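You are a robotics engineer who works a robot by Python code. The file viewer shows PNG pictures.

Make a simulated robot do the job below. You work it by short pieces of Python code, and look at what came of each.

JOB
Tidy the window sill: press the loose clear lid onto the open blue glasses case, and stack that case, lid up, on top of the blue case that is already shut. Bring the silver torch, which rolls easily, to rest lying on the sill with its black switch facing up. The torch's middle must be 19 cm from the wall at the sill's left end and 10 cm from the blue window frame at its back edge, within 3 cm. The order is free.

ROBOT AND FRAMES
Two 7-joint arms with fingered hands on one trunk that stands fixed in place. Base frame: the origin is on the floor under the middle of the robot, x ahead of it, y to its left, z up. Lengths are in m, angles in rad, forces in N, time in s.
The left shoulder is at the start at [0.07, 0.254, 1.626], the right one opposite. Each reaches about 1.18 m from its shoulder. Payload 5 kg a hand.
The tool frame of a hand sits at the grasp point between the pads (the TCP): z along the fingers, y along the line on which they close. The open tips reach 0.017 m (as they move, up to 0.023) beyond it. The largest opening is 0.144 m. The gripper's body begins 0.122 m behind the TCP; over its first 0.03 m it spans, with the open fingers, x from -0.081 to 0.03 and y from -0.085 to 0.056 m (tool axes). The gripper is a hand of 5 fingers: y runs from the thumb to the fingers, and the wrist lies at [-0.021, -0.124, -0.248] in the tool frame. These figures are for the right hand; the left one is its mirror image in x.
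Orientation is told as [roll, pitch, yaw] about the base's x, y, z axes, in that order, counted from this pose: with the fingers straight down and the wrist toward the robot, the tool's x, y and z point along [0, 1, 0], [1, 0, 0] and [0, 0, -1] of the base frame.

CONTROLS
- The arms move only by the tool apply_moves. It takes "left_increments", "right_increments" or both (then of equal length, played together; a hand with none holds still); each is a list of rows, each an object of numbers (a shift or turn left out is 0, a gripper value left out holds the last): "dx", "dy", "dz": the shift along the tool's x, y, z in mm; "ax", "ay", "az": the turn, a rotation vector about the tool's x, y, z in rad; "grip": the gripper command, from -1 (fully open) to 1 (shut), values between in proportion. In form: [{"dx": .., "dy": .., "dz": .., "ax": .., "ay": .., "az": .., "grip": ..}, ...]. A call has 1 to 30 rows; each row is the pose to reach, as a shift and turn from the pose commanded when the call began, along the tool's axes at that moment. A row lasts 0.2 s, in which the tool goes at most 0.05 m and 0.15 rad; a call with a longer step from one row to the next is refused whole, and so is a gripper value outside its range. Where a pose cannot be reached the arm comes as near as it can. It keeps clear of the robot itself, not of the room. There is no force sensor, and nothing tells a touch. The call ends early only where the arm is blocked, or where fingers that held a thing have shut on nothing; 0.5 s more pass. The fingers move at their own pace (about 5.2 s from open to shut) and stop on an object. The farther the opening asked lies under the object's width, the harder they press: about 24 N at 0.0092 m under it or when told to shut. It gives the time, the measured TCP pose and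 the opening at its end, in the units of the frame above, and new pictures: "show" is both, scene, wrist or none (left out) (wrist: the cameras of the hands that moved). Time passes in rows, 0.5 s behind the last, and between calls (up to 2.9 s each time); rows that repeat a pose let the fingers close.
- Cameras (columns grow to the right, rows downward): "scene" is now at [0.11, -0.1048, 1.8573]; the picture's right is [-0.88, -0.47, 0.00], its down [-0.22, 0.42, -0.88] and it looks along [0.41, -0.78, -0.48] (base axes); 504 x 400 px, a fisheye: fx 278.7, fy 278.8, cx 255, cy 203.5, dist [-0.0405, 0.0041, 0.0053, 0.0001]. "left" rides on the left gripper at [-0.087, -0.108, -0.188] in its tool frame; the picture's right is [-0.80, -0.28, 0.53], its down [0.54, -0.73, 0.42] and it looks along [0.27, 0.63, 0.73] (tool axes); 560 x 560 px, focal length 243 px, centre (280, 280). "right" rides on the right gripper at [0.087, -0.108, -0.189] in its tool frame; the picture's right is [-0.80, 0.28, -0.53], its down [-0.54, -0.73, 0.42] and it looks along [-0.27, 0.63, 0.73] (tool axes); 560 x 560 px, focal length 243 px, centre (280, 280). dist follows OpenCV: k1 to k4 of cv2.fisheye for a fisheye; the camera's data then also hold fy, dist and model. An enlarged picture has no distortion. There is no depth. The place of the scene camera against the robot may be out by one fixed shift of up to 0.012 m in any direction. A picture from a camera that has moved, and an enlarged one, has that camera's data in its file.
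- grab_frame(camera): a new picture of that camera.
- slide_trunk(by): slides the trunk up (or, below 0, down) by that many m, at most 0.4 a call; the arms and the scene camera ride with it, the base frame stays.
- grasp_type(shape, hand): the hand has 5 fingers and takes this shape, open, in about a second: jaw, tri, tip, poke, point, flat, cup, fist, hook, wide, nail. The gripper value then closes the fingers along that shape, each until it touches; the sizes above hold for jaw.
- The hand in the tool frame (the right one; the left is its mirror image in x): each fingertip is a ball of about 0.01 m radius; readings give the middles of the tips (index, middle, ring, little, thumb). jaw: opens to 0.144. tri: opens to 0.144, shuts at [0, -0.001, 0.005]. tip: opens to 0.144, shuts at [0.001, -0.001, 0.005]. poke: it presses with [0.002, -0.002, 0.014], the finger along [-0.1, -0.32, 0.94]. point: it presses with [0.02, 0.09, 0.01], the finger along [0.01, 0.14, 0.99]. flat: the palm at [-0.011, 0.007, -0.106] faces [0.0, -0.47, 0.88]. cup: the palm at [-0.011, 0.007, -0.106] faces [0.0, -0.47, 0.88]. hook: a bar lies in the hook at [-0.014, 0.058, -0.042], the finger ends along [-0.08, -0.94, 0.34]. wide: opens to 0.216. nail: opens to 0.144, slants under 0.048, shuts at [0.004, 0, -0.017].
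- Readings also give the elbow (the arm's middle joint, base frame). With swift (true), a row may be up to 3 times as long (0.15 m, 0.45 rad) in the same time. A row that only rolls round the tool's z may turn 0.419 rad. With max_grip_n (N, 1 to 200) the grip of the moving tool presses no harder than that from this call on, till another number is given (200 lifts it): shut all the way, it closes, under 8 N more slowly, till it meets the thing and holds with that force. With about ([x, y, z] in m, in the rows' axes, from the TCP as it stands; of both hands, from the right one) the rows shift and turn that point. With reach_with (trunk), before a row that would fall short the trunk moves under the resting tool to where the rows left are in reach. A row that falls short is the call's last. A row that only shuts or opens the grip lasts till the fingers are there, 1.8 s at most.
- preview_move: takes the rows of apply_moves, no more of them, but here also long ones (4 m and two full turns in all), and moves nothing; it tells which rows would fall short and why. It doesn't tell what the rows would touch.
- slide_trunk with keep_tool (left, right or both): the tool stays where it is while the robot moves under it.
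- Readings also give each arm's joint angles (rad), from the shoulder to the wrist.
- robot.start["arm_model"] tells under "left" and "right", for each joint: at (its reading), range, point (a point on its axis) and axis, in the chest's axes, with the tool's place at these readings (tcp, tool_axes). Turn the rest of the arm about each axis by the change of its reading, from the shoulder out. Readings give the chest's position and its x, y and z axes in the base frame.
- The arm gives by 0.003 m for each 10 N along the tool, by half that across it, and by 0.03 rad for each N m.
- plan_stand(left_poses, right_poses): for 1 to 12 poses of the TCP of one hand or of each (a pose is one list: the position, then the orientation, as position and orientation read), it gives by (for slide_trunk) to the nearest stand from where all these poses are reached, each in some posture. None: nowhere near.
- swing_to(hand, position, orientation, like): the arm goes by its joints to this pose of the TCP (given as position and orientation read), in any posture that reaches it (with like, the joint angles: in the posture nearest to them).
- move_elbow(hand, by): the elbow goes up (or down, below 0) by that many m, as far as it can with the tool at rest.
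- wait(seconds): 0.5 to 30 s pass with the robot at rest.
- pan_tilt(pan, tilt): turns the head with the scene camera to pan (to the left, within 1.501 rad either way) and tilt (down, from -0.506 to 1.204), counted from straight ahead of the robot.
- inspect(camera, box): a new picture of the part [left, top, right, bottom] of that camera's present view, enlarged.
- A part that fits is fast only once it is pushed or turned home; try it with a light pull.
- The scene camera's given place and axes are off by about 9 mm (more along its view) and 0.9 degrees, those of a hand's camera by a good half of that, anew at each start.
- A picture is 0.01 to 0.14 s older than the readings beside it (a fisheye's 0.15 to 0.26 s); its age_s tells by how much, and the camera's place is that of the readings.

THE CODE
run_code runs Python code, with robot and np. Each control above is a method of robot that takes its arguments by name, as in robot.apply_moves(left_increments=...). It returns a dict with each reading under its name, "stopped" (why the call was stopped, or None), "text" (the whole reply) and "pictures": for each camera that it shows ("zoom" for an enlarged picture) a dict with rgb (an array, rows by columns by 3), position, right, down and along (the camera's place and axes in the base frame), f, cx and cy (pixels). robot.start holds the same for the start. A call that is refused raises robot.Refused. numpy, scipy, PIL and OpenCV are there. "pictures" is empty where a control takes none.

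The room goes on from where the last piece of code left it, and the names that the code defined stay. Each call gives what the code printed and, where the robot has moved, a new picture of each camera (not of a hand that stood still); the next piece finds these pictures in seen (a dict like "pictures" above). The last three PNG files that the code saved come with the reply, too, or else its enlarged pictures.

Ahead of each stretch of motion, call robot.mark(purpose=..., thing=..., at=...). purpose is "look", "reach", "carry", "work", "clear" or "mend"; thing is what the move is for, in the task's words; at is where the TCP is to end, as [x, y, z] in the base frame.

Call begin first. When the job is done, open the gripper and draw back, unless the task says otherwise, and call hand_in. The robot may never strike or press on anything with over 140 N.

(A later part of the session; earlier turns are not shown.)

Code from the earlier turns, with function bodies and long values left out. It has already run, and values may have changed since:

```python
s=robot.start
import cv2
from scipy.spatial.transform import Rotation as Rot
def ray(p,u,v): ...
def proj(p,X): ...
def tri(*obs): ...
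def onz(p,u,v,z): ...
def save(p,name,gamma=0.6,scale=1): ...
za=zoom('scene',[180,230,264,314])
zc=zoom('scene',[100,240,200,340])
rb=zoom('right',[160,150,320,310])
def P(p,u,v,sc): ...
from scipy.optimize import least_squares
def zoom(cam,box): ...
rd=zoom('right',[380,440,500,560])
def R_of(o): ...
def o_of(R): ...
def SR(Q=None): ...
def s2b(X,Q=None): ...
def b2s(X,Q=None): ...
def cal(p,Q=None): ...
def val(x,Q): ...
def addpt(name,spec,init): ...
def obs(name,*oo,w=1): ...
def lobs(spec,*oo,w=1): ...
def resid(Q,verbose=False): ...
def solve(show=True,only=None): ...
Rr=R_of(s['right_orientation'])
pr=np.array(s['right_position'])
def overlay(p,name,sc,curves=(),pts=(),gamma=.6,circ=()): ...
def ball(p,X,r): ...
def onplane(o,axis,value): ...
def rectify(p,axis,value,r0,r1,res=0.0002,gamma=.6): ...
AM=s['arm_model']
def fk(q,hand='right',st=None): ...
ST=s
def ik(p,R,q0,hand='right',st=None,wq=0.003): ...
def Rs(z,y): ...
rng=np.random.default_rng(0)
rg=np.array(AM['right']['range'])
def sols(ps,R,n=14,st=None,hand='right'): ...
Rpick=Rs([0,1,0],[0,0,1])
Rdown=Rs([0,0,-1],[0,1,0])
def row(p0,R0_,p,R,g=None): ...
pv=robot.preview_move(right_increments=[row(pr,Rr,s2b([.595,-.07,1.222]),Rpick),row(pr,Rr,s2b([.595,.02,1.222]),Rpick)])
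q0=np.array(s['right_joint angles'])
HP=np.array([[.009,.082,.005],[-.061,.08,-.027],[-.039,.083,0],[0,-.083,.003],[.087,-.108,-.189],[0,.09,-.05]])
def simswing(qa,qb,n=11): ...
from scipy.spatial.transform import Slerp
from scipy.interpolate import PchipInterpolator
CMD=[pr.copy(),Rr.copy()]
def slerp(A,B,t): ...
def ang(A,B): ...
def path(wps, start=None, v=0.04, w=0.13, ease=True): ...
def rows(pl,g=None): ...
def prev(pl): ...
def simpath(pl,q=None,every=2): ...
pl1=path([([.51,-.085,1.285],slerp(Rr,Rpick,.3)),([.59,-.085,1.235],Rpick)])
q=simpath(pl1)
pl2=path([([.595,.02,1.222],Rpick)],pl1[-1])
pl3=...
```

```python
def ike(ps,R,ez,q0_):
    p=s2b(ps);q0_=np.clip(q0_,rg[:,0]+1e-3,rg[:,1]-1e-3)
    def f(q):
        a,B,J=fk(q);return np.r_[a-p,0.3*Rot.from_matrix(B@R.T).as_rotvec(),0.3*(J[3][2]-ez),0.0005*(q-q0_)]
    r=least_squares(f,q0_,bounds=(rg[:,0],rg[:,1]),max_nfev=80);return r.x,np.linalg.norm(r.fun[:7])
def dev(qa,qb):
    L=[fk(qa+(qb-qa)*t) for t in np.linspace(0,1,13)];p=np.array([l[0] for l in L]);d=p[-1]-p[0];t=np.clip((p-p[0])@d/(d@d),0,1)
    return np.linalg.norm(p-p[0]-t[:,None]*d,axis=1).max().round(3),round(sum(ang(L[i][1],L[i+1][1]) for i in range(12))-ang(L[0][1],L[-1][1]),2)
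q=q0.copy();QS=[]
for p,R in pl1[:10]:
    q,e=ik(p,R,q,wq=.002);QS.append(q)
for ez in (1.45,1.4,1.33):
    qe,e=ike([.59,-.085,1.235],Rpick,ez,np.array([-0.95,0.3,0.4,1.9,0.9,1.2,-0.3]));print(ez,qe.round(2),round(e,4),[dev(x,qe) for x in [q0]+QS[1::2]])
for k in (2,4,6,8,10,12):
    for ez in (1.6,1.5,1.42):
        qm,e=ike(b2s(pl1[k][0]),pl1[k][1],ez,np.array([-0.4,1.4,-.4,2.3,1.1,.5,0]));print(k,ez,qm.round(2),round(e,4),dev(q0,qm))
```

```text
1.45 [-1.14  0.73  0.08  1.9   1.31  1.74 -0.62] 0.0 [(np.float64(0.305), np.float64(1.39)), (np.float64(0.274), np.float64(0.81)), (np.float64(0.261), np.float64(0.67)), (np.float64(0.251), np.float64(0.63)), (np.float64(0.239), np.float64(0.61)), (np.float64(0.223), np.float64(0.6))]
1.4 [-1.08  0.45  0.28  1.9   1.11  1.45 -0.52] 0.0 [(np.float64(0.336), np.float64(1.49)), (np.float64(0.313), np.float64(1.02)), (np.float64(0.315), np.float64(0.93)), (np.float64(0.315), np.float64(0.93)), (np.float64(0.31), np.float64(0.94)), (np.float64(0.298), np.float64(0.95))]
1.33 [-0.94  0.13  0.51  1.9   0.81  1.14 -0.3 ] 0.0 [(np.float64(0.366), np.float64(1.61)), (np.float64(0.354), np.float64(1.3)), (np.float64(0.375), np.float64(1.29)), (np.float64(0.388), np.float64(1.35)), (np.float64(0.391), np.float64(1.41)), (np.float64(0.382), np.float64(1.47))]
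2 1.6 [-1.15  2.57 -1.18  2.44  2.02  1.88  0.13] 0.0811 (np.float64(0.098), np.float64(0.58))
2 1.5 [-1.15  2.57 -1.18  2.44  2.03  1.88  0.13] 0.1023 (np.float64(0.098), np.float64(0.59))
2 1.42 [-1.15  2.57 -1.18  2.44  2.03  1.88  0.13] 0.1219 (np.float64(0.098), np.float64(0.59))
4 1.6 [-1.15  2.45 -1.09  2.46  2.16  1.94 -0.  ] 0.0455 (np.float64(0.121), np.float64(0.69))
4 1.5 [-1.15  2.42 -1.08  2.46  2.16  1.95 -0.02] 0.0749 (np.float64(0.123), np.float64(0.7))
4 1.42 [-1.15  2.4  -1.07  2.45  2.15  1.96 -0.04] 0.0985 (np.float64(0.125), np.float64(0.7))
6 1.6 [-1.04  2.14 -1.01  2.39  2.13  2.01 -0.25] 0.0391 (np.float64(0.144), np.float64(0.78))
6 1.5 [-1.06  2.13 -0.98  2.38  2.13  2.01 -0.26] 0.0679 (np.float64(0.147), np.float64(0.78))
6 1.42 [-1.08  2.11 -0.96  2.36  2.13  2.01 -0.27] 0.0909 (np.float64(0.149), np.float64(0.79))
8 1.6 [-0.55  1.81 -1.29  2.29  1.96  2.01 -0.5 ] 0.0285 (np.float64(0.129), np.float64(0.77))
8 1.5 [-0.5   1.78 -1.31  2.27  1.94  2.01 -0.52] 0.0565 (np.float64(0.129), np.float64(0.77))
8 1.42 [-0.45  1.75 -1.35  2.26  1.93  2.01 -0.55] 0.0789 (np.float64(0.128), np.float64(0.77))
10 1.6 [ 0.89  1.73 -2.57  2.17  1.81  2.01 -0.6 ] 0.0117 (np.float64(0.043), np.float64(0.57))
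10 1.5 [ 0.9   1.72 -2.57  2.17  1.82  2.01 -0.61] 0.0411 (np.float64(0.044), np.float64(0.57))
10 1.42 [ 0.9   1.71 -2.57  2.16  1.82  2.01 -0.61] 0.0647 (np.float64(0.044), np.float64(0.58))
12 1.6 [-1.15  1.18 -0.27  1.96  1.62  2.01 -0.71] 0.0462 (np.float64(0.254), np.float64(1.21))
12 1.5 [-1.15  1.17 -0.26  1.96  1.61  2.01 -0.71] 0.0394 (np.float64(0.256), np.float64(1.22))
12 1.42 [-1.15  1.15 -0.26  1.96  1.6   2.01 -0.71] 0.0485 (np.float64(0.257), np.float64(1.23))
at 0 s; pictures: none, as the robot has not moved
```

```python
def T2(*oo):
    X,e=tri(*[(cal(p),u,v) for p,u,v in oo]);return b2s(X).round(4),e
print('beige tip front bottom',T2(P(zc,632,172,2),P(rb,856,449,1.8)))
print('yellow tip front bottom',T2(P(zc,632,133,2),P(rb,911,450,1.8)))
print('beige top',T2(P(zc,469,91,2),P(rb,888,226,1.8)),'yellow top',T2(P(zc,483,52,2),P(rb,944,242,1.8)))
print('gasket/glass at z=1.196',onplane(P(za,800,127,2),2,1.196),onplane(P(za,800,137,2),2,1.196),onplane(P(rd,290,320,1.8),2,1.194),onplane(P(rd,265,320,1.8),2,1.194))
for z in (1.205,1.21):print('shut back',onplane(P(za,400,229,2),2,z),onplane(P(za,330,415,2),2,z),onplane(P(za,210,350,2),2,z),onplane(P(za,721,270,2),2,z))
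Rend0=Rs([0,1,0],[-1,0,0]);Rend1=Rs([0,0,-1],[-1,0,0])
pl1=path([([.50,-.085,1.28],slerp(Rr,Rend0,.4)),([.595,-.075,1.19],Rend0)])
print(len(pl1));prev(pl1);q=simpath(pl1)
pl2=path([([.595,.02,1.18],Rend0)],pl1[-1])
pl3=path([([.595,.01,1.23],Rend0),([.40,.06,1.30],slerp(Rend0,Rend1,.55)),([.17,.16,1.24],Rend1),([.17,.16,1.17],Rend1)],pl2[-1])
prev(pl1+pl2);prev(pl1+pl2+pl3);q=simpath(pl2+pl3,q)
pl4=path([([.17,.16,1.22],Rend1),([.356,.104,1.26],Rdown),([.356,.104,1.165],Rdown)],pl3[-1]);q=simpath(pl4,q)
```

```text
beige tip front bottom (array([0.1272, 0.2786, 1.1953]), [0.0003, 0.0003])
yellow tip front bottom (array([0.1258, 0.3129, 1.194 ]), [0.0011, 0.0011])
beige top (array([0.0662, 0.2759, 1.2606]), [0.0012, 0.0012]) yellow top (array([0.0695, 0.3069, 1.2604]), [0.0009, 0.0009])
gasket/glass at z=1.196 [0.4994 0.2884 1.196 ] [0.4978 0.2826 1.196 ] [0.7558 0.2955 1.194 ] [0.7507 0.2867 1.194 ]
shut back [0.3488 0.2613 1.205 ] [0.3131 0.1751 1.205 ] [0.2798 0.2174 1.205 ] [0.4493 0.2076 1.205 ]
shut back [0.3482 0.2549 1.21  ] [0.3128 0.1694 1.21  ] [0.2797 0.2114 1.21  ] [0.448  0.2017 1.21  ]
15
right hand would fall short: row 3, 4, 5, 6, 7, 8, 9, 10, 11, 12, 13, 14 (row 3: joint 4 at its end (1 is at the shoulder); short by 0.006 m and 0.035 rad; another posture of the arm reaches the last pose; with reach_with the robot looks for a place from which the rows are in reach)
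0 [ 0.416 -0.053  1.38 ] [ 0.39  2.46 -1.09  2.42  1.05 -0.06  0.84] e0.000 elb [ 0.7  -0.35  1.95] maxb 0.045 minz 1.375
2 [ 0.449 -0.07   1.339] [ 0.85  2.36 -1.45  2.51  0.62 -0.32  0.8 ] e0.002 elb [ 0.81 -0.41  1.83] maxb 0.019 minz 1.328
4 [ 0.483 -0.083  1.299] [ 1.18  2.4  -1.85  2.51  0.19 -0.32  0.71] e0.017 elb [ 0.85 -0.47  1.74] maxb -0.010 minz 1.285
6 [ 0.512 -0.085  1.268] [ 1.47  2.54 -2.17  2.51 -0.21 -0.32  0.58] e0.003 elb [ 0.86 -0.56  1.64] maxb -0.026 minz 1.252
8 [ 0.538 -0.085  1.24 ] [ 1.5   2.57 -2.37  2.42 -1.21 -0.35  1.21] e0.000 elb [ 0.86 -0.57  1.63] maxb -0.041 minz 1.226
10 [ 0.563 -0.083  1.217] [ 1.51  2.5  -2.53  2.27 -1.78 -0.59  1.49] e0.000 elb [ 0.86 -0.55  1.62] maxb -0.056 minz 1.206
12 [ 0.584 -0.079  1.198] [ 1.62  2.57 -2.57  2.1  -2.23 -0.65  1.69] e0.017 elb [ 0.86 -0.58  1.58] maxb -0.069 minz 1.193
14 [ 0.595 -0.075  1.19 ] [ 1.67  2.57 -2.57  2.   -2.42 -0.73  1.75] e0.029 elb [ 0.86 -0.57  1.56] maxb -0.070 minz 1.181
right hand would fall short: row 3, 4, 5, 6, 7, 8, 9, 10, 11, 12, 13, 14 (row 3: joint 4 at its end (1 is at the shoulder); short by 0.006 m and 0.035 rad; another posture of the arm reaches the last pose; with reach_with the robot looks for a place from which the rows are in reach)
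right hand would fall short: row 3, 4, 5, 6, 7, 8, 9, 10, 11 (row 3: joint 4 at its end (1 is at the shoulder); short by 0.034 m and 0.14 rad; another posture of the arm reaches the last pose; with reach_with the robot looks for a place from which the rows are in reach)
0 [ 0.595 -0.059  1.188] [ 1.71  2.57 -2.57  1.98 -2.44 -0.72  1.77] e0.024 elb [ 0.85 -0.57  1.54] maxb -0.054 minz 1.179
2 [0.595 0.004 1.182] [ 1.89  2.57 -2.57  1.88 -2.52 -0.66  1.85] e0.003 elb [ 0.84 -0.56  1.48] maxb 0.009 minz 1.173
4 [0.595 0.016 1.195] [ 1.89  2.56 -2.54  1.89 -2.53 -0.63  1.86] e0.000 elb [ 0.84 -0.56  1.48] maxb 0.021 minz 1.186
6 [0.589 0.011 1.245] [ 1.73  2.55 -2.4   2.04 -2.41 -0.5   1.91] e0.000 elb [ 0.85 -0.56  1.54] maxb 0.016 minz 1.236
8 [0.544 0.022 1.274] [ 1.61  2.48 -2.22  2.2  -2.27 -0.19  2.04] e0.000 elb [ 0.86 -0.53  1.59] maxb 0.036 minz 1.264
10 [0.473 0.039 1.293] [ 1.63  2.35 -2.06  2.29 -2.13  0.18  2.21] e0.000 elb [ 0.86 -0.47  1.59] maxb 0.062 minz 1.283
12 [0.403 0.059 1.3  ] [ 1.64  2.14 -1.93  2.26 -1.95  0.44  2.36] e0.000 elb [ 0.85 -0.36  1.6 ] maxb 0.089 minz 1.290
14 [0.331 0.086 1.295] [ 1.65  1.91 -1.88  2.14 -1.79  0.58  2.47] e0.000 elb [ 0.8  -0.27  1.6 ] maxb 0.126 minz 1.287
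16 [0.262 0.117 1.284] [ 1.67  1.69 -1.89  1.96 -1.6   0.65  2.49] e0.000 elb [ 0.74 -0.18  1.61] maxb 0.164 minz 1.277
18 [0.195 0.148 1.264] [ 1.64  1.46 -1.89  1.72 -1.31  0.7   2.39] e0.000 elb [ 0.66 -0.11  1.62] maxb 0.204 minz 1.258
20 [0.17  0.16  1.216] [ 1.53  1.32 -1.87  1.5  -1.02  0.75  2.22] e0.000 elb [ 0.61 -0.08  1.61] maxb 0.221 minz 1.211
22 [0.17 0.16 1.17] [ 1.45  1.29 -1.88  1.45 -0.97  0.68  2.15] e0.000 elb [ 0.59 -0.08  1.6 ] maxb 0.221 minz 1.165
0 [0.17  0.16  1.185] [ 1.48  1.3  -1.88  1.47 -0.99  0.7   2.18] e0.000 elb [ 0.6  -0.08  1.6 ] maxb 0.221 minz 1.180
2 [0.173 0.159 1.226] [ 1.56  1.36 -1.89  1.56 -1.13  0.7   2.41] e0.000 elb [ 0.62 -0.09  1.61] maxb 0.229 minz 1.221
4 [0.195 0.152 1.238] [ 1.61  1.45 -1.92  1.7  -1.44  0.63  2.87] e0.000 elb [ 0.66 -0.11  1.62] maxb 0.238 minz 1.233
6 [0.232 0.141 1.247] [ 2.24  1.52 -2.57  1.73 -1.44  0.6   3.  ] e0.035 elb [ 0.69 -0.13  1.63] maxb 0.237 minz 1.242
8 [0.276 0.128 1.254] [-0.55  2.35 -0.43  1.96 -0.67 -0.2   3.  ] e0.000 elb [ 0.5  -0.12  1.88] maxb 0.228 minz 1.249
10 [0.317 0.116 1.257] [-0.56  2.46 -0.53  2.05 -0.4  -0.33  3.  ] e0.000 elb [ 0.47 -0.13  1.91] maxb 0.215 minz 1.252
12 [0.347 0.107 1.26 ] [-0.58  2.53 -0.57  2.12 -0.12 -0.42  3.  ] e0.000 elb [ 0.44 -0.14  1.92] maxb 0.198 minz 1.255
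14 [0.356 0.104 1.249] [-0.64  2.57 -0.54  2.13  0.15 -0.47  2.98] e0.000 elb [ 0.41 -0.13  1.92] maxb 0.194 minz 1.244
16 [0.356 0.104 1.18 ] [-0.79  2.47 -0.45  2.08  0.13 -0.57  2.99] e0.000 elb [ 0.41 -0.09  1.85] maxb 0.194 minz 1.175
17 [0.356 0.104 1.165] [-0.83  2.46 -0.43  2.06  0.13 -0.59  2.99] e0.000 elb [ 0.41 -0.08  1.84] maxb 0.194 minz 1.160
at 0 s; pictures: scene
```

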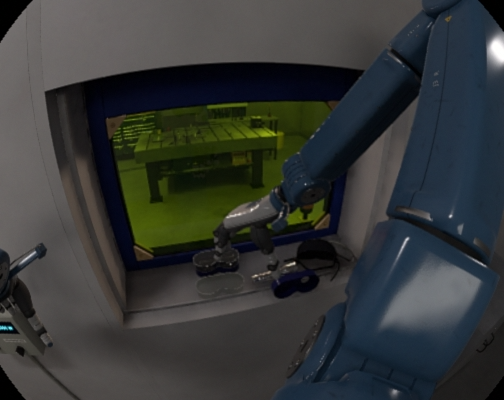

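```python
def seglen(qa,qb,n=7):
    L=[fk(qa+(qb-qa)*t) for t in np.linspace(0,1,n)];out=[]
    for i in range(n-1):
        out+=list(L[i+1][0]-L[i][0])+list(0.15*Rot.from_matrix(L[i+1][1]@L[i][1].T).as_rotvec())
        H=b2s(L[i][0]+HP@L[i][1].T);out+=list(3*np.clip(np.minimum(H[:,1]+.05,1.31-H[:,2]),0,None))
    return out
qe,e=ike([.59,-.085,1.235],Rpick,1.30,np.array([-0.95,0.3,0.4,1.9,0.9,1.2,-0.3]));print(qe,e)
r=least_squares(lambda m:np.r_[seglen(q0,m),seglen(m,qe),0.01*(m-(q0+qe)/2)],(q0+qe)/2,bounds=(rg[:,0]+.1,rg[:,1]-.1));qm=r.x;print(qm,dev(q0,qm),dev(qm,qe))
simswing(q0,qm,6);simswing(qm,qe,6)
pl2=path([([.595,.02,1.222],Rpick)],(s2b([.59,-.085,1.235]),Rpick))
pl3=path([([.595,.01,1.27],Rpick),([.40,.06,1.33],slerp(Rpick,Rdown,.55)),([.17,.18,1.24],Rdown),([.17,.18,1.17],Rdown)],pl2[-1])
q=simpath(pl2+pl3,qe,1)
```

```text
[-0.8632  0.0068  0.6266  1.8975  0.6432  1.0365 -0.1605] 4.495329242805541e-06
[-1.0519  1.9252 -0.583   1.6824  1.2592  1.9071  0.2052] (np.float64(0.113), np.float64(0.18)) (np.float64(0.049), np.float64(0.16))
0.0 tcp [ 0.411 -0.055  1.393] maxb 0.045 minz 1.388 z [-0.  0. -1.] elb [ 0.66 -0.35  1.99] wr [ 0.51 -0.13  1.64]
0.2 tcp [ 0.344 -0.037  1.355] maxb 0.057 minz 1.34 z [-0.19 -0.06 -0.98] elb [ 0.62 -0.25  1.96] wr [ 0.51 -0.07  1.58]
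0.4 tcp [ 0.299 -0.032  1.318] maxb 0.056 minz 1.287 z [-0.4  -0.12 -0.91] elb [ 0.59 -0.17  1.9 ] wr [ 0.51 -0.03  1.5 ]
0.6 tcp [ 0.289 -0.031  1.289] maxb 0.054 minz 1.24 z [-0.62 -0.14 -0.77] elb [ 0.58 -0.11  1.82] wr [ 0.54 -0.01  1.4 ]
0.8 tcp [ 0.321 -0.029  1.269] maxb 0.052 minz 1.204 z [-0.8  -0.09 -0.59] elb [ 0.59 -0.09  1.74] wr [ 0.59 -0.02  1.32]
1.0 tcp [ 0.398 -0.033  1.263] maxb 0.042 minz 1.186 z [-0.92  0.05 -0.39] elb [ 0.61 -0.09  1.67] wr [ 0.68 -0.05  1.24]
0.0 tcp [ 0.398 -0.033  1.263] maxb 0.042 minz 1.186 z [-0.92  0.05 -0.39] elb [ 0.61 -0.09  1.67] wr [ 0.68 -0.05  1.24]
0.2 tcp [ 0.379 -0.062  1.235] maxb 0.007 minz 1.154 z [-0.95  0.25 -0.2 ] elb [ 0.73 -0.17  1.58] wr [ 0.64 -0.13  1.16]
0.4 tcp [ 0.371 -0.06   1.24 ] maxb -0.009 minz 1.158 z [-0.87  0.49 -0.04] elb [ 0.8  -0.3   1.49] wr [ 0.59 -0.18  1.12]
0.6 tcp [ 0.402 -0.045  1.256] maxb -0.015 minz 1.174 z [-0.69  0.73  0.07] elb [ 0.8  -0.44  1.4 ] wr [ 0.57 -0.21  1.11]
0.8 tcp [ 0.481 -0.042  1.26 ] maxb -0.031 minz 1.178 z [-0.38  0.92  0.08] elb [ 0.75 -0.59  1.33] wr [ 0.58 -0.26  1.11]
1.0 tcp [ 0.59  -0.085  1.235] maxb -0.08 minz 1.152 z [-0.  1.  0.] elb [ 0.65 -0.72  1.3 ] wr [ 0.61 -0.33  1.11]
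0 [ 0.591 -0.073  1.233] [-0.84  0.02  0.63  1.88  0.65  1.03 -0.16] e0.000 elb [ 0.65 -0.71  1.29] maxb -0.068 minz 1.150
1 [ 0.592 -0.048  1.23 ] [-0.81  0.06  0.64  1.85  0.66  1.01 -0.17] e0.000 elb [ 0.66 -0.69  1.28] maxb -0.043 minz 1.147
2 [ 0.593 -0.017  1.227] [-0.76  0.1   0.65  1.8   0.67  0.98 -0.17] e0.000 elb [ 0.66 -0.66  1.27] maxb -0.012 minz 1.144
3 [0.594 0.008 1.224] [-0.72  0.13  0.66  1.77  0.68  0.97 -0.17] e0.000 elb [ 0.66 -0.64  1.26] maxb 0.013 minz 1.141
4 [0.595 0.02  1.222] [-0.7   0.15  0.66  1.74  0.68  0.96 -0.17] e0.000 elb [ 0.66 -0.63  1.26] maxb 0.025 minz 1.139
5 [0.595 0.016 1.237] [-0.72  0.14  0.67  1.79  0.69  0.94 -0.18] e0.000 elb [ 0.66 -0.64  1.26] maxb 0.021 minz 1.154
6 [0.595 0.01  1.268] [-0.75  0.13  0.7   1.87  0.71  0.88 -0.2 ] e0.000 elb [ 0.66 -0.65  1.27] maxb 0.015 minz 1.185
7 [0.588 0.011 1.285] [-0.78  0.09  0.75  2.    0.79  0.68 -0.26] e0.000 elb [ 0.66 -0.67  1.28] maxb 0.026 minz 1.202
8 [0.568 0.016 1.299] [-0.75  0.02  0.81  2.13  0.86  0.42 -0.36] e0.000 elb [ 0.63 -0.69  1.27] maxb 0.041 minz 1.217
9 [0.539 0.023 1.31 ] [-0.59 -0.09  0.92  2.25  0.84  0.06 -0.43] e0.000 elb [ 0.56 -0.68  1.22] maxb 0.057 minz 1.232
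10 [0.504 0.031 1.319] [-0.39 -0.19  1.01  2.36  0.68 -0.29 -0.39] e0.000 elb [ 0.47 -0.65  1.19] maxb 0.075 minz 1.245
11 [0.466 0.041 1.325] [-0.22 -0.22  1.03  2.43  0.49 -0.58 -0.33] e0.000 elb [ 0.4  -0.61  1.17] maxb 0.093 minz 1.256
12 [0.429 0.051 1.329] [-0.07 -0.21  1.    2.47  0.3  -0.83 -0.29] e0.000 elb [ 0.36 -0.56  1.16] maxb 0.110 minz 1.266
13 [0.396 0.061 1.33 ] [ 0.06 -0.19  0.94  2.48  0.14 -1.05 -0.26] e0.000 elb [ 0.32 -0.51  1.16] maxb 0.128 minz 1.275
14 [0.36  0.076 1.327] [ 0.17 -0.18  0.87  2.45 -0.01 -1.19 -0.25] e0.000 elb [ 0.29 -0.47  1.17] maxb 0.147 minz 1.278
15 [0.325 0.093 1.321] [ 0.26 -0.18  0.81  2.39 -0.14 -1.27 -0.24] e0.000 elb [ 0.26 -0.44  1.18] maxb 0.167 minz 1.278
16 [0.291 0.111 1.314] [ 0.34 -0.18  0.76  2.32 -0.24 -1.33 -0.22] e0.000 elb [ 0.23 -0.42  1.2 ] maxb 0.188 minz 1.276
17 [0.258 0.129 1.304] [ 0.41 -0.17  0.72  2.23 -0.33 -1.38 -0.2 ] e0.000 elb [ 0.21 -0.39  1.21] maxb 0.208 minz 1.272
18 [0.226 0.147 1.291] [ 0.48 -0.17  0.69  2.12 -0.4  -1.42 -0.17] e0.000 elb [ 0.19 -0.37  1.23] maxb 0.228 minz 1.266
19 [0.195 0.165 1.275] [ 0.55 -0.15  0.68  2.   -0.46 -1.46 -0.14] e0.000 elb [ 0.17 -0.35  1.24] maxb 0.247 minz 1.258
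20 [0.173 0.178 1.251] [ 0.61 -0.13  0.69  1.87 -0.5  -1.51 -0.11] e0.000 elb [ 0.16 -0.32  1.26] maxb 0.266 minz 1.244
21 [0.17  0.18  1.217] [ 0.6  -0.13  0.71  1.8  -0.49 -1.5  -0.09] e0.000 elb [ 0.17 -0.32  1.26] maxb 0.270 minz 1.212
22 [0.17  0.18  1.186] [ 0.57 -0.14  0.72  1.78 -0.48 -1.44 -0.08] e0.000 elb [ 0.17 -0.34  1.25] maxb 0.270 minz 1.181
23 [0.17 0.18 1.17] [ 0.55 -0.14  0.73  1.76 -0.47 -1.41 -0.07] e0.000 elb [ 0.18 -0.34  1.24] maxb 0.270 minz 1.165
at 0 s; pictures: none, as the robot has not moved
```

```python
def seglen(qa,qb,n=9):
    L=[fk(qa+(qb-qa)*t) for t in np.linspace(0,1,n)];out=[]
    for i in range(n-1):
        out+=list(L[i+1][0]-L[i][0])+list(0.2*Rot.from_matrix(L[i+1][1]@L[i][1].T).as_rotvec())
        H=b2s(L[i][0]+HP@L[i][1].T);out+=list(4*np.clip(np.minimum(H[:,1]+.05,1.29-H[:,2]),0,None))
        J=b2s(L[i][2]);out+=[6*max(0,J[3,1]+.15),6*max(0,J[5,1]+.09)]
    return out
r=least_squares(lambda m:np.r_[seglen(q0,m),seglen(m,qe),0.01*(m-(q0+qe)/2)],qm,bounds=(rg[:,0]+.15,rg[:,1]-.15));qm=r.x;print(qm,r.cost,dev(q0,qm),dev(qm,qe))
simswing(q0,qm,6);simswing(qm,qe,6)
r2=least_squares(lambda m:np.r_[seglen(q0,m),seglen(m,qe),0.01*(m-(q0+qe)/2)],np.array([.3,.8,-.6,2.3,.8,-.8,.5]),bounds=(rg[:,0]+.15,rg[:,1]-.15));print(r2.x,r2.cost)
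```

```text
Traceback (most recent call last):
  File "code14", line 9, in <module>
    r=least_squares(lambda m:np.r_[seglen(q0,m),seglen(m,qe),0.01*(m-(q0+qe)/2)],qm,bounds=(rg[:,0]+.15,rg[:,1]-.15));qm=r.x;print(qm,r.cost,dev(q0,qm),dev(qm,qe))
ValueError: Initial guess is outside of provided bounds
at 0 s; pictures: none, as the robot has not moved
```

```python
r=least_squares(lambda m:np.r_[seglen(q0,m),seglen(m,qe),0.01*(m-(q0+qe)/2)],np.clip(qm,rg[:,0]+.16,rg[:,1]-.16),bounds=(rg[:,0]+.15,rg[:,1]-.15));qm=r.x;print(qm,r.cost,dev(q0,qm),dev(qm,qe))
simswing(q0,qm,6);simswing(qm,qe,6)
r2=least_squares(lambda m:np.r_[seglen(q0,m),seglen(m,qe),0.01*(m-(q0+qe)/2)],np.array([.3,.8,-.6,2.3,.8,-.8,.5]),bounds=(rg[:,0]+.15,rg[:,1]-.15));print(r2.x,r2.cost)
```

```text
[-0.6224  1.286  -0.7733  1.9177  1.2696  1.6894 -0.3907] 0.037911516972670596 (np.float64(0.133), np.float64(0.61)) (np.float64(0.095), np.float64(0.27))
0.0 tcp [ 0.411 -0.055  1.393] maxb 0.045 minz 1.388 z [-0.  0. -1.] elb [ 0.66 -0.35  1.99] wr [ 0.51 -0.13  1.64]
0.2 tcp [ 0.317 -0.074  1.328] maxb 0.019 minz 1.309 z [-0.26 -0.08 -0.96] elb [ 0.66 -0.24  1.91] wr [ 0.5  -0.09  1.54]
0.4 tcp [ 0.252 -0.098  1.283] maxb -0.012 minz 1.239 z [-0.55 -0.11 -0.83] elb [ 0.67 -0.17  1.81] wr [ 0.49 -0.09  1.42]
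0.6 tcp [ 0.228 -0.112  1.25 ] maxb -0.029 minz 1.186 z [-0.79 -0.01 -0.61] elb [ 0.69 -0.14  1.69] wr [ 0.5  -0.13  1.3 ]
0.8 tcp [ 0.257 -0.116  1.216] maxb -0.043 minz 1.14 z [-0.89  0.26 -0.38] elb [ 0.72 -0.17  1.58] wr [ 0.52 -0.2   1.2 ]
1.0 tcp [ 0.344 -0.132  1.176] maxb -0.082 minz 1.095 z [-0.75  0.62 -0.23] elb [ 0.76 -0.24  1.49] wr [ 0.55 -0.3   1.11]
0.0 tcp [ 0.344 -0.132  1.176] maxb -0.082 minz 1.095 z [-0.75  0.62 -0.23] elb [ 0.76 -0.24  1.49] wr [ 0.55 -0.3   1.11]
0.2 tcp [ 0.292 -0.124  1.201] maxb -0.079 minz 1.12 z [-0.73  0.68 -0.06] elb [ 0.77 -0.32  1.41] wr [ 0.47 -0.3   1.09]
0.4 tcp [ 0.293 -0.095  1.232] maxb -0.061 minz 1.152 z [-0.64  0.77  0.06] elb [ 0.76 -0.41  1.35] wr [ 0.44 -0.29  1.09]
0.6 tcp [ 0.349 -0.064  1.251] maxb -0.044 minz 1.17 z [-0.48  0.87  0.11] elb [ 0.74 -0.51  1.31] wr [ 0.46 -0.27  1.1 ]
0.8 tcp [ 0.452 -0.053  1.25 ] maxb -0.046 minz 1.169 z [-0.26  0.96  0.09] elb [ 0.71 -0.62  1.29] wr [ 0.52 -0.28  1.1 ]
1.0 tcp [ 0.59  -0.085  1.235] maxb -0.08 minz 1.152 z [-0.  1.  0.] elb [ 0.65 -0.72  1.3 ] wr [ 0.61 -0.33  1.11]
[-0.6224  1.2858 -0.7732  1.9177  1.2695  1.6892 -0.3908] 0.037911517023011855
at 0 s; pictures: none, as the robot has not moved
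```

```python
def plen(qs):
    L=[fk(a+(b-a)*t) for a,b in zip(qs[:-1],qs[1:]) for t in np.linspace(0,1,12)]
    return round(sum(np.linalg.norm(L[i+1][0]-L[i][0]) for i in range(len(L)-1)),3),round(sum(ang(L[i+1][1],L[i][1]) for i in range(len(L)-1)),2)
print(plen([q0,qm,qe]),plen([q0,qe]),ang(Rr,Rpick))
def seglen2(qa,qb,n=7):
    L=[fk(qa+(qb-qa)*t) for t in np.linspace(0,1,n)];out=[]
    for i in range(n-1):
        out+=[np.sqrt(np.linalg.norm(L[i+1][0]-L[i][0])+1e-4)*.3,np.sqrt(0.15*ang(L[i+1][1],L[i][1])+1e-4)*.3]
        H=b2s(L[i][0]+HP@L[i][1].T);out+=list(4*np.clip(np.minimum(H[:,1]+.04,1.28-H[:,2]),0,None))
        J=b2s(L[i][2]);out+=[6*max(0,J[3,1]+.14),6*max(0,J[5,1]+.09)]
    return out
from scipy.optimize import minimize
lo,hi=rg[:,0]+.1,rg[:,1]-.1
x0=np.r_[QS[7],[-0.9,0.9,-0.2,1.9,1.3,1.7,-.6]]
r3=least_squares(lambda m:np.r_[seglen(q0,m[:7],6),seglen(m[:7],m[7:],6),seglen(m[7:],qe,6),0.003*(m-x0)],x0,bounds=(np.r_[lo,lo],np.r_[hi,hi]),max_nfev=40)
qa,qb=r3.x[:7],r3.x[7:];print(qa,qb,plen([q0,qa,qb,qe]))
simswing(q0,qa,5);simswing(qa,qb,5);simswing(qb,qe,5)
```

```text
(np.float64(0.805), np.float64(3.11)) (np.float64(1.074), np.float64(3.38)) 1.7202553081786716
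[ 0.363   1.8054 -1.7771  1.9534  1.2913  1.4772 -0.0134] [-1.0519  1.4057 -0.3761  1.6565  1.2507  1.9071 -0.167 ] (np.float64(0.516), np.float64(2.69))
0.0 tcp [ 0.411 -0.055  1.393] maxb 0.045 minz 1.388 z [-0.  0. -1.] elb [ 0.66 -0.35  1.99] wr [ 0.51 -0.13  1.64]
0.25 tcp [ 0.392 -0.045  1.355] maxb 0.052 minz 1.332 z [-0.29  0.01 -0.96] elb [ 0.7  -0.3   1.92] wr [ 0.57 -0.11  1.56]
0.5 tcp [ 0.389 -0.036  1.32 ] maxb 0.055 minz 1.277 z [-0.53  0.09 -0.84] elb [ 0.73 -0.26  1.85] wr [ 0.62 -0.11  1.46]
0.75 tcp [ 0.401 -0.036  1.285] maxb 0.046 minz 1.224 z [-0.69  0.23 -0.68] elb [ 0.75 -0.22  1.77] wr [ 0.65 -0.13  1.36]
1.0 tcp [ 0.425 -0.047  1.249] maxb 0.021 minz 1.176 z [-0.77  0.39 -0.51] elb [ 0.75 -0.2   1.69] wr [ 0.68 -0.17  1.27]
0.0 tcp [ 0.425 -0.047  1.249] maxb 0.021 minz 1.176 z [-0.77  0.39 -0.51] elb [ 0.75 -0.2   1.69] wr [ 0.68 -0.17  1.27]
0.25 tcp [ 0.392 -0.043  1.237] maxb 0.021 minz 1.16 z [-0.82  0.38 -0.42] elb [ 0.72 -0.16  1.65] wr [ 0.65 -0.15  1.23]
0.5 tcp [ 0.384 -0.047  1.221] maxb 0.012 minz 1.141 z [-0.86  0.41 -0.32] elb [ 0.72 -0.16  1.61] wr [ 0.64 -0.15  1.18]
0.75 tcp [ 0.413 -0.048  1.211] maxb 0.002 minz 1.129 z [-0.84  0.5  -0.22] elb [ 0.74 -0.18  1.57] wr [ 0.65 -0.17  1.14]
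1.0 tcp [ 0.481 -0.047  1.216] maxb -0.012 minz 1.133 z [-0.77  0.63 -0.13] elb [ 0.76 -0.22  1.55] wr [ 0.7  -0.19  1.13]
0.0 tcp [ 0.481 -0.047  1.216] maxb -0.012 minz 1.133 z [-0.77  0.63 -0.13] elb [ 0.76 -0.22  1.55] wr [ 0.7  -0.19  1.13]
0.25 tcp [ 0.451 -0.059  1.213] maxb -0.029 minz 1.131 z [-0.68  0.74 -0.01] elb [ 0.81 -0.34  1.47] wr [ 0.63 -0.23  1.09]
0.5 tcp [ 0.456 -0.053  1.232] maxb -0.035 minz 1.15 z [-0.52  0.85  0.07] elb [ 0.8  -0.47  1.39] wr [ 0.59 -0.25  1.09]
0.75 tcp [ 0.506 -0.053  1.246] maxb -0.045 minz 1.163 z [-0.29  0.95  0.08] elb [ 0.75 -0.6   1.33] wr [ 0.59 -0.28  1.1 ]
1.0 tcp [ 0.59  -0.085  1.235] maxb -0.08 minz 1.152 z [-0.  1.  0.] elb [ 0.65 -0.72  1.3 ] wr [ 0.61 -0.33  1.11]
at 0 s; pictures: none, as the robot has not moved
```

```python
r=least_squares(lambda m:np.r_[seglen2(q0,m,9),seglen2(m,qe,9),0.003*(m-qm)],qm,bounds=(lo,hi),max_nfev=40);qm2=r.x;print(qm2,plen([q0,qm2,qe]),dev(q0,qm2),dev(qm2,qe))
simswing(q0,qm2,6);simswing(qm2,qe,6)
def upd(r,show=True):
    global ST
    ST=r
    if show:
        R=R_of(r['right_orientation'])
        print('t',r['time'],'stopped',r['stopped'],'tcp',b2s(r['right_position']),'err mm',(b2s(r['right_position'])-b2s(CMD[0]))*1000,'rot err',SR()[0].T@Rot.from_matrix(R@CMD[1].T).as_rotvec(),'open',r['right_opening'],'\n q',r['right_joint angles'],'elbow',b2s(r['right_elbow']),'chest',r['chest position'],'\n tips',r['right_fingertips'])
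    return r
def swing(q,p=None,R=None):
    if p is None: p,R,_=fk(q)
    r=robot.swing_to(hand='right',position=[float(x) for x in p],orientation=[float(x) for x in o_of(R)],like=[float(x) for x in q])
    CMD[:]=[np.array(p),R];return upd(r)
def mark(pu,th,at): robot.mark(purpose=pu,thing=th,at=[round(float(x),4) for x in s2b(at)])
worst=max(max(seglen2(q0,qm2,13)[2+10*i+j] for i in range(12) for j in range(8)),max(seglen2(qm2,qe,13)[2+10*i+j] for i in range(12) for j in range(8)))
print('worst margin use',worst)
if worst<0.05:
    mark('reach','open blue glasses case',[.595,.02,1.222])
    upd(robot.grasp_type(shape='tri',hand='right'))
    swing(qm2)
```

```text
[-0.6607  1.4651 -0.7256  1.9801  1.2765  1.8501 -0.4517] (np.float64(0.73), np.float64(3.23)) (np.float64(0.135), np.float64(0.59)) (np.float64(0.056), np.float64(0.28))
0.0 tcp [ 0.411 -0.055  1.393] maxb 0.045 minz 1.388 z [-0.  0. -1.] elb [ 0.66 -0.35  1.99] wr [ 0.51 -0.13  1.64]
0.2 tcp [ 0.314 -0.076  1.342] maxb 0.015 minz 1.321 z [-0.26 -0.06 -0.96] elb [ 0.65 -0.25  1.93] wr [ 0.5  -0.09  1.55]
0.4 tcp [ 0.247 -0.098  1.314] maxb -0.017 minz 1.267 z [-0.56 -0.08 -0.82] elb [ 0.66 -0.17  1.84] wr [ 0.49 -0.09  1.45]
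0.6 tcp [ 0.224 -0.105  1.301] maxb -0.029 minz 1.233 z [-0.81  0.02 -0.58] elb [ 0.67 -0.14  1.74] wr [ 0.5  -0.11  1.34]
0.8 tcp [ 0.258 -0.096  1.288] maxb -0.032 minz 1.208 z [-0.91  0.28 -0.3 ] elb [ 0.7  -0.14  1.64] wr [ 0.52 -0.17  1.24]
1.0 tcp [ 0.354 -0.094  1.266] maxb -0.058 minz 1.183 z [-0.76  0.65 -0.08] elb [ 0.74 -0.19  1.55] wr [ 0.56 -0.25  1.16]
0.0 tcp [ 0.354 -0.094  1.266] maxb -0.058 minz 1.183 z [-0.76  0.65 -0.08] elb [ 0.74 -0.19  1.55] wr [ 0.56 -0.25  1.16]
0.2 tcp [ 0.307 -0.1    1.271] maxb -0.067 minz 1.189 z [-0.73  0.68  0.07] elb [ 0.77 -0.27  1.46] wr [ 0.49 -0.26  1.13]
0.4 tcp [ 0.306 -0.083  1.286] maxb -0.059 minz 1.206 z [-0.64  0.75  0.17] elb [ 0.78 -0.37  1.38] wr [ 0.45 -0.25  1.12]
0.6 tcp [ 0.356 -0.058  1.291] maxb -0.046 minz 1.211 z [-0.48  0.85  0.2 ] elb [ 0.76 -0.49  1.33] wr [ 0.46 -0.25  1.12]
0.8 tcp [ 0.454 -0.049  1.274] maxb -0.038 minz 1.192 z [-0.27  0.95  0.14] elb [ 0.72 -0.61  1.3 ] wr [ 0.52 -0.27  1.11]
1.0 tcp [ 0.59  -0.085  1.235] maxb -0.08 minz 1.152 z [-0.  1.  0.] elb [ 0.65 -0.72  1.3 ] wr [ 0.61 -0.33  1.11]
worst margin use 0.022766436744299623
t 0.9 stopped None tcp [ 0.4091 -0.0491  1.3893] err mm [ 0.2833 -0.2824  0.2   ] rot err [ 0.     0.    -0.002] open 0.1435 
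 q [0.257, 2.538, -1.042, 2.407, 1.124, 0.072, 0.876] elbow [ 0.6568 -0.3506  1.9859] chest [0.0063, -0.0049, 1.6253] 
 tips [[0.0123, 0.0809, 0.0051], [-0.0131, 0.0815, 0.0063], [-0.037, -0.0109, -0.0764], [-0.052, -0.0136, -0.0799], [-0.0001, -0.083, 0.0033]]
Traceback (most recent call last):
  File "code17", line 21, in <module>
    swing(qm2)
    ~~~~~^^^^^
  File "code17", line 13, in swing
    r=robot.swing_to(hand='right',position=[float(x) for x in p],orientation=[float(x) for x in o_of(R)],like=[float(x) for x in q])
Refused: it found no way there; nothing moved
at 1 s; pictures: scene
```

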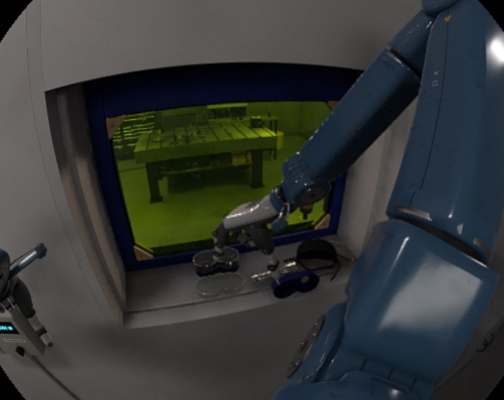

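```python
try:
    swing(qm)
except robot.Refused as e: print('refused',e)
```

```text
refused it found no way there; nothing moved
at 1 s; pictures: scene
```

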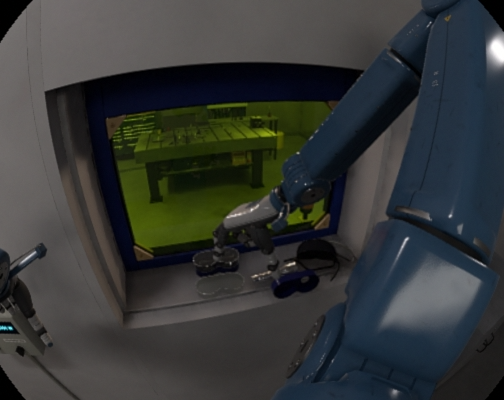

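```python
import time,itertools
def prevt(pl):
    if len(pl)>30: pl=[pl[int(round(i))] for i in np.linspace(0,len(pl)-1,30)]
    return robot.preview_move(right_increments=rows(pl))['text'].split('\n')[0]
t0=time.time()
for a,b,z,fr in itertools.product((.33,.42,.52),(-.12,),(1.25,1.17,1.08),(.25,.5,.75)):
    pl=path([([a,b,z],slerp(Rr,Rpick,fr)),([.59,-.085,1.222],Rpick)])
    t=prevt(pl);print(a,b,z,fr,len(pl),t[t.find('(')+1:][:95])
print(time.time()-t0)
```

```text
0.33 -0.12 1.25 0.25 17 row 3: joint 4 at its end (1 is at the shoulder); short by 0.034 m and 0.07 rad; another postur
0.33 -0.12 1.25 0.5 17 row 2: joint 4 at its end (1 is at the shoulder); short by 0.006 m and 0.017 rad; another postu
0.33 -0.12 1.25 0.75 19 row 2: joint 4 at its end (1 is at the shoulder); short by 0.005 m and 0.017 rad; another postu
0.33 -0.12 1.17 0.25 19 row 4: joint 4 at its end (1 is at the shoulder); short by 0.036 m and 0.052 rad; another postu
0.33 -0.12 1.17 0.5 18 row 3: joint 4 at its end (1 is at the shoulder); short by 0.024 m and 0.052 rad; another postu
0.33 -0.12 1.17 0.75 19 row 3: joint 4 at its end (1 is at the shoulder); short by 0.038 m and 0.122 rad; another postu
0.33 -0.12 1.08 0.25 21 every row is in reach
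0.33 -0.12 1.08 0.5 20 row 4: joint 4 at its end (1 is at the shoulder); short by 0.03 m and 0.052 rad; another postur
0.33 -0.12 1.08 0.75 21 row 3: joint 4 at its end (1 is at the shoulder); short by 0.01 m and 0.017 rad; another postur
0.42 -0.12 1.25 0.25 16 row 3: joint 4 at its end (1 is at the shoulder); short by 0.029 m and 0.07 rad; another postur
0.42 -0.12 1.25 0.5 15 row 3: joint 4 at its end (1 is at the shoulder); short by 0.032 m and 0.14 rad; another postur
0.42 -0.12 1.25 0.75 17 row 3: joint 4 at its end (1 is at the shoulder); short by 0.022 m and 0.122 rad; another postu
0.42 -0.12 1.17 0.25 18 row 13: joint 6 at its end (1 is at the shoulder); short by 0.017 m and 0.105 rad; another post
0.42 -0.12 1.17 0.5 16 row 3: joint 4 at its end (1 is at the shoulder); short by 0.016 m and 0.035 rad; another postu
0.42 -0.12 1.17 0.75 17 row 3: joint 4 at its end (1 is at the shoulder); short by 0.029 m and 0.087 rad; another postu
0.42 -0.12 1.08 0.25 20 every row is in reach
0.42 -0.12 1.08 0.5 19 every row is in reach
0.42 -0.12 1.08 0.75 19 row 4: joint 4 at its end (1 is at the shoulder); short by 0.01 m and 0.035 rad; another postur
0.52 -0.12 1.25 0.25 17 row 12: joint 3, 6 at its end (1 is at the shoulder); short by 0.004 m and 0.07 rad; another po
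0.52 -0.12 1.25 0.5 15 row 3: joint 4 at its end (1 is at the shoulder); short by 0.024 m and 0.087 rad; another postu
0.52 -0.12 1.25 0.75 15 row 3: joint 4 at its end (1 is at the shoulder); short by 0.024 m and 0.14 rad; another postur
0.52 -0.12 1.17 0.25 19 row 14: joint 3, 6 at its end (1 is at the shoulder); short by 0.01 m and 0.157 rad; another po
0.52 -0.12 1.17 0.5 16 every row is in reach
0.52 -0.12 1.17 0.75 16 row 3: joint 4 at its end (1 is at the shoulder); short by 0.019 m and 0.052 rad; another postu
0.52 -0.12 1.08 0.25 21 every row is in reach
0.52 -0.12 1.08 0.5 18 every row is in reach
0.52 -0.12 1.08 0.75 18 every row is in reach
4.459434986114502
at 1 s; pictures: scene
```

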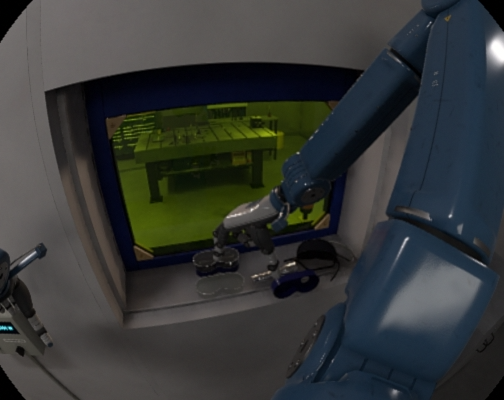

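```python
def Jac(q):
    m=AM['right'];T=np.eye(4);ps=[];axs=[]
    for i in range(7):
        p=np.array(m['point'][i]);ax=np.array(m['axis'][i]);ax/=np.linalg.norm(ax)
        ps.append(T[:3,:3]@p+T[:3,3]);axs.append(T[:3,:3]@ax)
        Ri=cv2.Rodrigues(ax*(q[i]-m['at'][i]))[0];Ti=np.eye(4);Ti[:3,:3]=Ri;Ti[:3,3]=p-Ri@p;T=T@Ti
    e=T[:3,:3]@m['tcp']+T[:3,3];C=np.array(ST['chest axes']).T
    return np.vstack([C@np.cross(axs,e-np.array(ps)).T,C@np.array(axs).T])
def qtrace(pl,q=None):
    q=np.array(ST['right_joint angles']) if q is None else q;Q=[q];E=[]
    for p,R in pl:
        q,e=ik(p,R,q,wq=.002);Q.append(q);E.append(e)
    return np.array(Q),max(E)
for a,b,z,fr in [(.52,-.12,1.17,.5),(.52,-.12,1.08,.5),(.42,-.12,1.08,.5),(.42,-.12,1.08,.35),(.47,-.12,1.12,.5),(.42,-.12,1.12,.45),(.45,-.12,1.10,.55),(.38,-.12,1.12,.4)]:
    pl=path([([a,b,z],slerp(Rr,Rpick,fr)),([.59,-.085,1.222],Rpick)])
    Q,e=qtrace(pl);H=np.vstack([b2s(p+HP@R.T) for p,R in pl])
    t=prevt(pl);t2=prevt(pl[:]+pl2[-1:]+[pl3[int(i)] for i in np.linspace(2,len(pl3)-1,29-len(pl))])
    print(a,b,z,fr,len(pl),'maxstep',np.abs(np.diff(Q,axis=0)).max().round(2),'e',round(e,3),Q[-1].round(2),'clear',np.maximum(-H[:,1],H[:,2]-1.14).min().round(3),t[:60],'|',t2[:130])
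```

```text
0.52 -0.12 1.17 0.5 16 maxstep 0.62 e 0.001 [-1.09  0.98 -0.17  1.86  1.47  2.01 -0.66] clear 0.08 every row is in reach | every row is in reach
0.52 -0.12 1.08 0.5 18 maxstep 0.58 e 0.0 [-1.09  0.98 -0.17  1.86  1.47  2.01 -0.66] clear 0.031 every row is in reach | every row is in reach
0.42 -0.12 1.08 0.5 19 maxstep 0.61 e 0.0 [-1.09  0.98 -0.17  1.86  1.47  2.01 -0.66] clear 0.031 every row is in reach | every row is in reach
0.42 -0.12 1.08 0.35 20 maxstep 0.58 e 0.0 [-1.09  0.98 -0.17  1.86  1.47  2.01 -0.66] clear 0.026 every row is in reach | every row is in reach
0.47 -0.12 1.12 0.5 17 maxstep 0.63 e 0.0 [-1.09  0.98 -0.17  1.86  1.47  2.01 -0.66] clear 0.047 every row is in reach | every row is in reach
0.42 -0.12 1.12 0.45 18 maxstep 0.62 e 0.0 [-1.09  0.98 -0.17  1.86  1.47  2.01 -0.66] clear 0.042 every row is in reach | every row is in reach
0.45 -0.12 1.1 0.55 18 maxstep 0.62 e 0.0 [-1.09  0.98 -0.17  1.86  1.47  2.01 -0.66] clear 0.043 every row is in reach | every row is in reach
0.38 -0.12 1.12 0.4 18 maxstep 0.66 e 0.003 [-1.09  0.98 -0.17  1.86 -1.67 -2.01  2.48] clear 0.041 right hand would fall short: row 4, 5, 6 (row 4: joint 4 at  | right hand would fall short: row 4, 5, 6 (row 4: joint 4 at its end (1 is at the shoulder); short by 0.02 m and 0.035 rad; another
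at 1 s; pictures: scene
```

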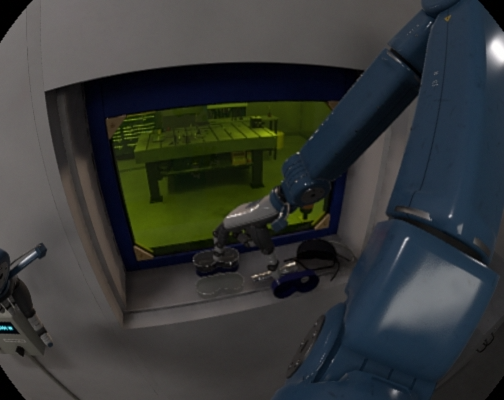

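```python
def G(op): return float(np.clip(1-2*op/0.144,-1,1))
def go(pl,g=None,**kw):
    assert len(pl)<=30,len(pl)
    r=robot.apply_moves(right_increments=rows(pl,g),**kw)
    CMD[:]=[pl[-1][0].copy(),pl[-1][1].copy()]
    upd(r)
    ex=[k for k in r if k not in s]
    if ex: print({k:r[k] for k in ex})
    return r
pl=path([([.52,-.125,1.15],slerp(Rr,Rpick,.5)),([.59,-.07,1.222],Rpick)])
t=prevt(pl);print(t);simpath(pl)
if t.startswith('every'): go(pl,G(.04))
```

```text
right hand would fall short: row 11 (row 11: joint 6 at its end (1 is at the shoulder); short by 0.005 m and 0.052 rad; another posture of the arm reaches the last pose; with reach_with the robot looks for a place from which the rows are in reach)
0 [ 0.413 -0.054  1.375] [ 0.11  2.57 -1.06  2.42  1.73  0.24  0.28] e0.000 elb [ 0.61 -0.32  2.  ] maxb 0.045 minz 1.370
2 [ 0.434 -0.075  1.314] [-0.09  2.47 -1.19  2.49  2.08  0.67 -0.19] e0.000 elb [ 0.59 -0.24  1.97] maxb 0.020 minz 1.298
4 [ 0.459 -0.097  1.245] [-0.13  2.19 -1.35  2.49  2.11  1.05 -0.48] e0.000 elb [ 0.65 -0.19  1.87] maxb -0.009 minz 1.217
6 [ 0.489 -0.116  1.181] [-0.15  1.87 -1.5   2.38  2.01  1.44 -0.62] e0.000 elb [ 0.71 -0.16  1.73] maxb -0.038 minz 1.137
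8 [ 0.517 -0.125  1.15 ] [-0.18  1.64 -1.56  2.22  1.91  1.78 -0.65] e0.000 elb [ 0.73 -0.17  1.62] maxb -0.058 minz 1.092
10 [ 0.541 -0.122  1.151] [-0.6   1.49 -1.14  2.09  1.85  2.01 -0.66] e0.000 elb [ 0.74 -0.19  1.56] maxb -0.070 minz 1.081
12 [ 0.562 -0.11   1.161] [-1.05  1.27 -0.53  1.96  1.68  2.01 -0.68] e0.000 elb [ 0.79 -0.27  1.52] maxb -0.077 minz 1.083
14 [ 0.58  -0.088  1.191] [-1.07  1.08 -0.3   1.87  1.56  2.01 -0.67] e0.000 elb [ 0.82 -0.34  1.49] maxb -0.074 minz 1.108
16 [ 0.59  -0.07   1.222] [-1.07  1.01 -0.17  1.85  1.5   2.01 -0.65] e0.000 elb [ 0.82 -0.37  1.47] maxb -0.065 minz 1.139
at 1 s; pictures: scene
```

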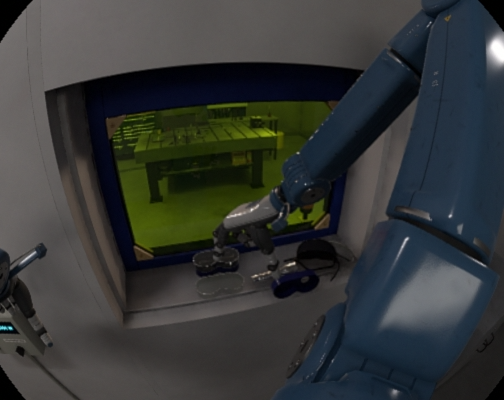

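```python
for via,fr in (([.50,-.125,1.14],.5),([.48,-.125,1.15],.55),([.50,-.125,1.17],.6)):
    pl=path([(via,slerp(Rr,Rpick,fr))]);print(via,fr,len(pl),prevt(pl)[:120])
    Q,e=qtrace(pl);q=Q[-1];print(' ',q.round(2),round(e,4),'q4max',Q[:,3].max().round(2));ez=fk(q)[2][3][2]
    for d in (.04,.08,.14,.2,.3):
        q,e=ike(via,slerp(Rr,Rpick,fr),ez-d,q);print('  ',d,q.round(2),round(e,4),b2s(fk(q)[2][3]).round(2))
```

```text
[0.5, -0.125, 1.14] 0.5 9 right hand would fall short: row 4, 5 (row 4: joint 4 at its end (1 is at the shoulder); short by 0.037 m and 0.122 rad;
  [ 1.64  2.57 -2.57  2.26 -1.59 -0.48  2.39] 0.0619 q4max 2.51
   0.04 [ 1.65  2.57 -2.57  2.26 -1.59 -0.47  2.38] 0.0629 [ 0.86 -0.58  1.56]
   0.08 [ 1.67  2.57 -2.57  2.26 -1.58 -0.46  2.37] 0.0659 [ 0.86 -0.57  1.56]
   0.14 [ 1.68  2.57 -2.57  2.25 -1.57 -0.45  2.36] 0.0734 [ 0.85 -0.57  1.55]
   0.2 [ 1.7   2.57 -2.57  2.24 -1.55 -0.43  2.35] 0.0838 [ 0.85 -0.57  1.55]
   0.3 [ 1.73  2.57 -2.57  2.23 -1.53 -0.41  2.32] 0.105 [ 0.85 -0.57  1.54]
[0.48, -0.125, 1.15] 0.55 9 right hand would fall short: row 3, 4, 5, 6, 7, 8, 9 (row 3: joint 4 at its end (1 is at the shoulder); short by 0.018 m
  [ 1.65  2.57 -2.57  2.3  -1.57 -0.52  2.36] 0.0788 q4max 2.51
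   0.04 [ 1.66  2.57 -2.57  2.29 -1.56 -0.51  2.35] 0.0796 [ 0.86 -0.58  1.56]
   0.08 [ 1.67  2.57 -2.57  2.29 -1.55 -0.5   2.34] 0.082 [ 0.86 -0.57  1.56]
   0.14 [ 1.69  2.57 -2.57  2.28 -1.54 -0.49  2.32] 0.0882 [ 0.85 -0.57  1.55]
   0.2 [ 1.71  2.57 -2.57  2.28 -1.53 -0.47  2.31] 0.097 [ 0.85 -0.57  1.54]
   0.3 [ 1.74  2.57 -2.57  2.27 -1.5  -0.45  2.28] 0.1158 [ 0.85 -0.57  1.53]
[0.5, -0.125, 1.17] 0.6 10 right hand would fall short: row 3, 4, 5, 6, 7, 8, 9, 10 (row 3: joint 4 at its end (1 is at the shoulder); short by 0.0
  [ 1.61  2.57 -2.57  2.29 -1.66 -0.63  2.46] 0.0791 q4max 2.51
   0.04 [ 1.62  2.57 -2.57  2.28 -1.66 -0.62  2.45] 0.0799 [ 0.86 -0.58  1.58]
   0.08 [ 1.63  2.57 -2.57  2.28 -1.65 -0.62  2.45] 0.0823 [ 0.86 -0.58  1.57]
   0.14 [ 1.65  2.57 -2.57  2.27 -1.65 -0.6   2.44] 0.0884 [ 0.86 -0.58  1.57]
   0.2 [ 1.67  2.57 -2.57  2.26 -1.64 -0.59  2.43] 0.0972 [ 0.86 -0.57  1.56]
   0.3 [ 1.69  2.57 -2.57  2.25 -1.63 -0.57  2.42] 0.116 [ 0.85 -0.57  1.55]
at 1 s; pictures: scene
```

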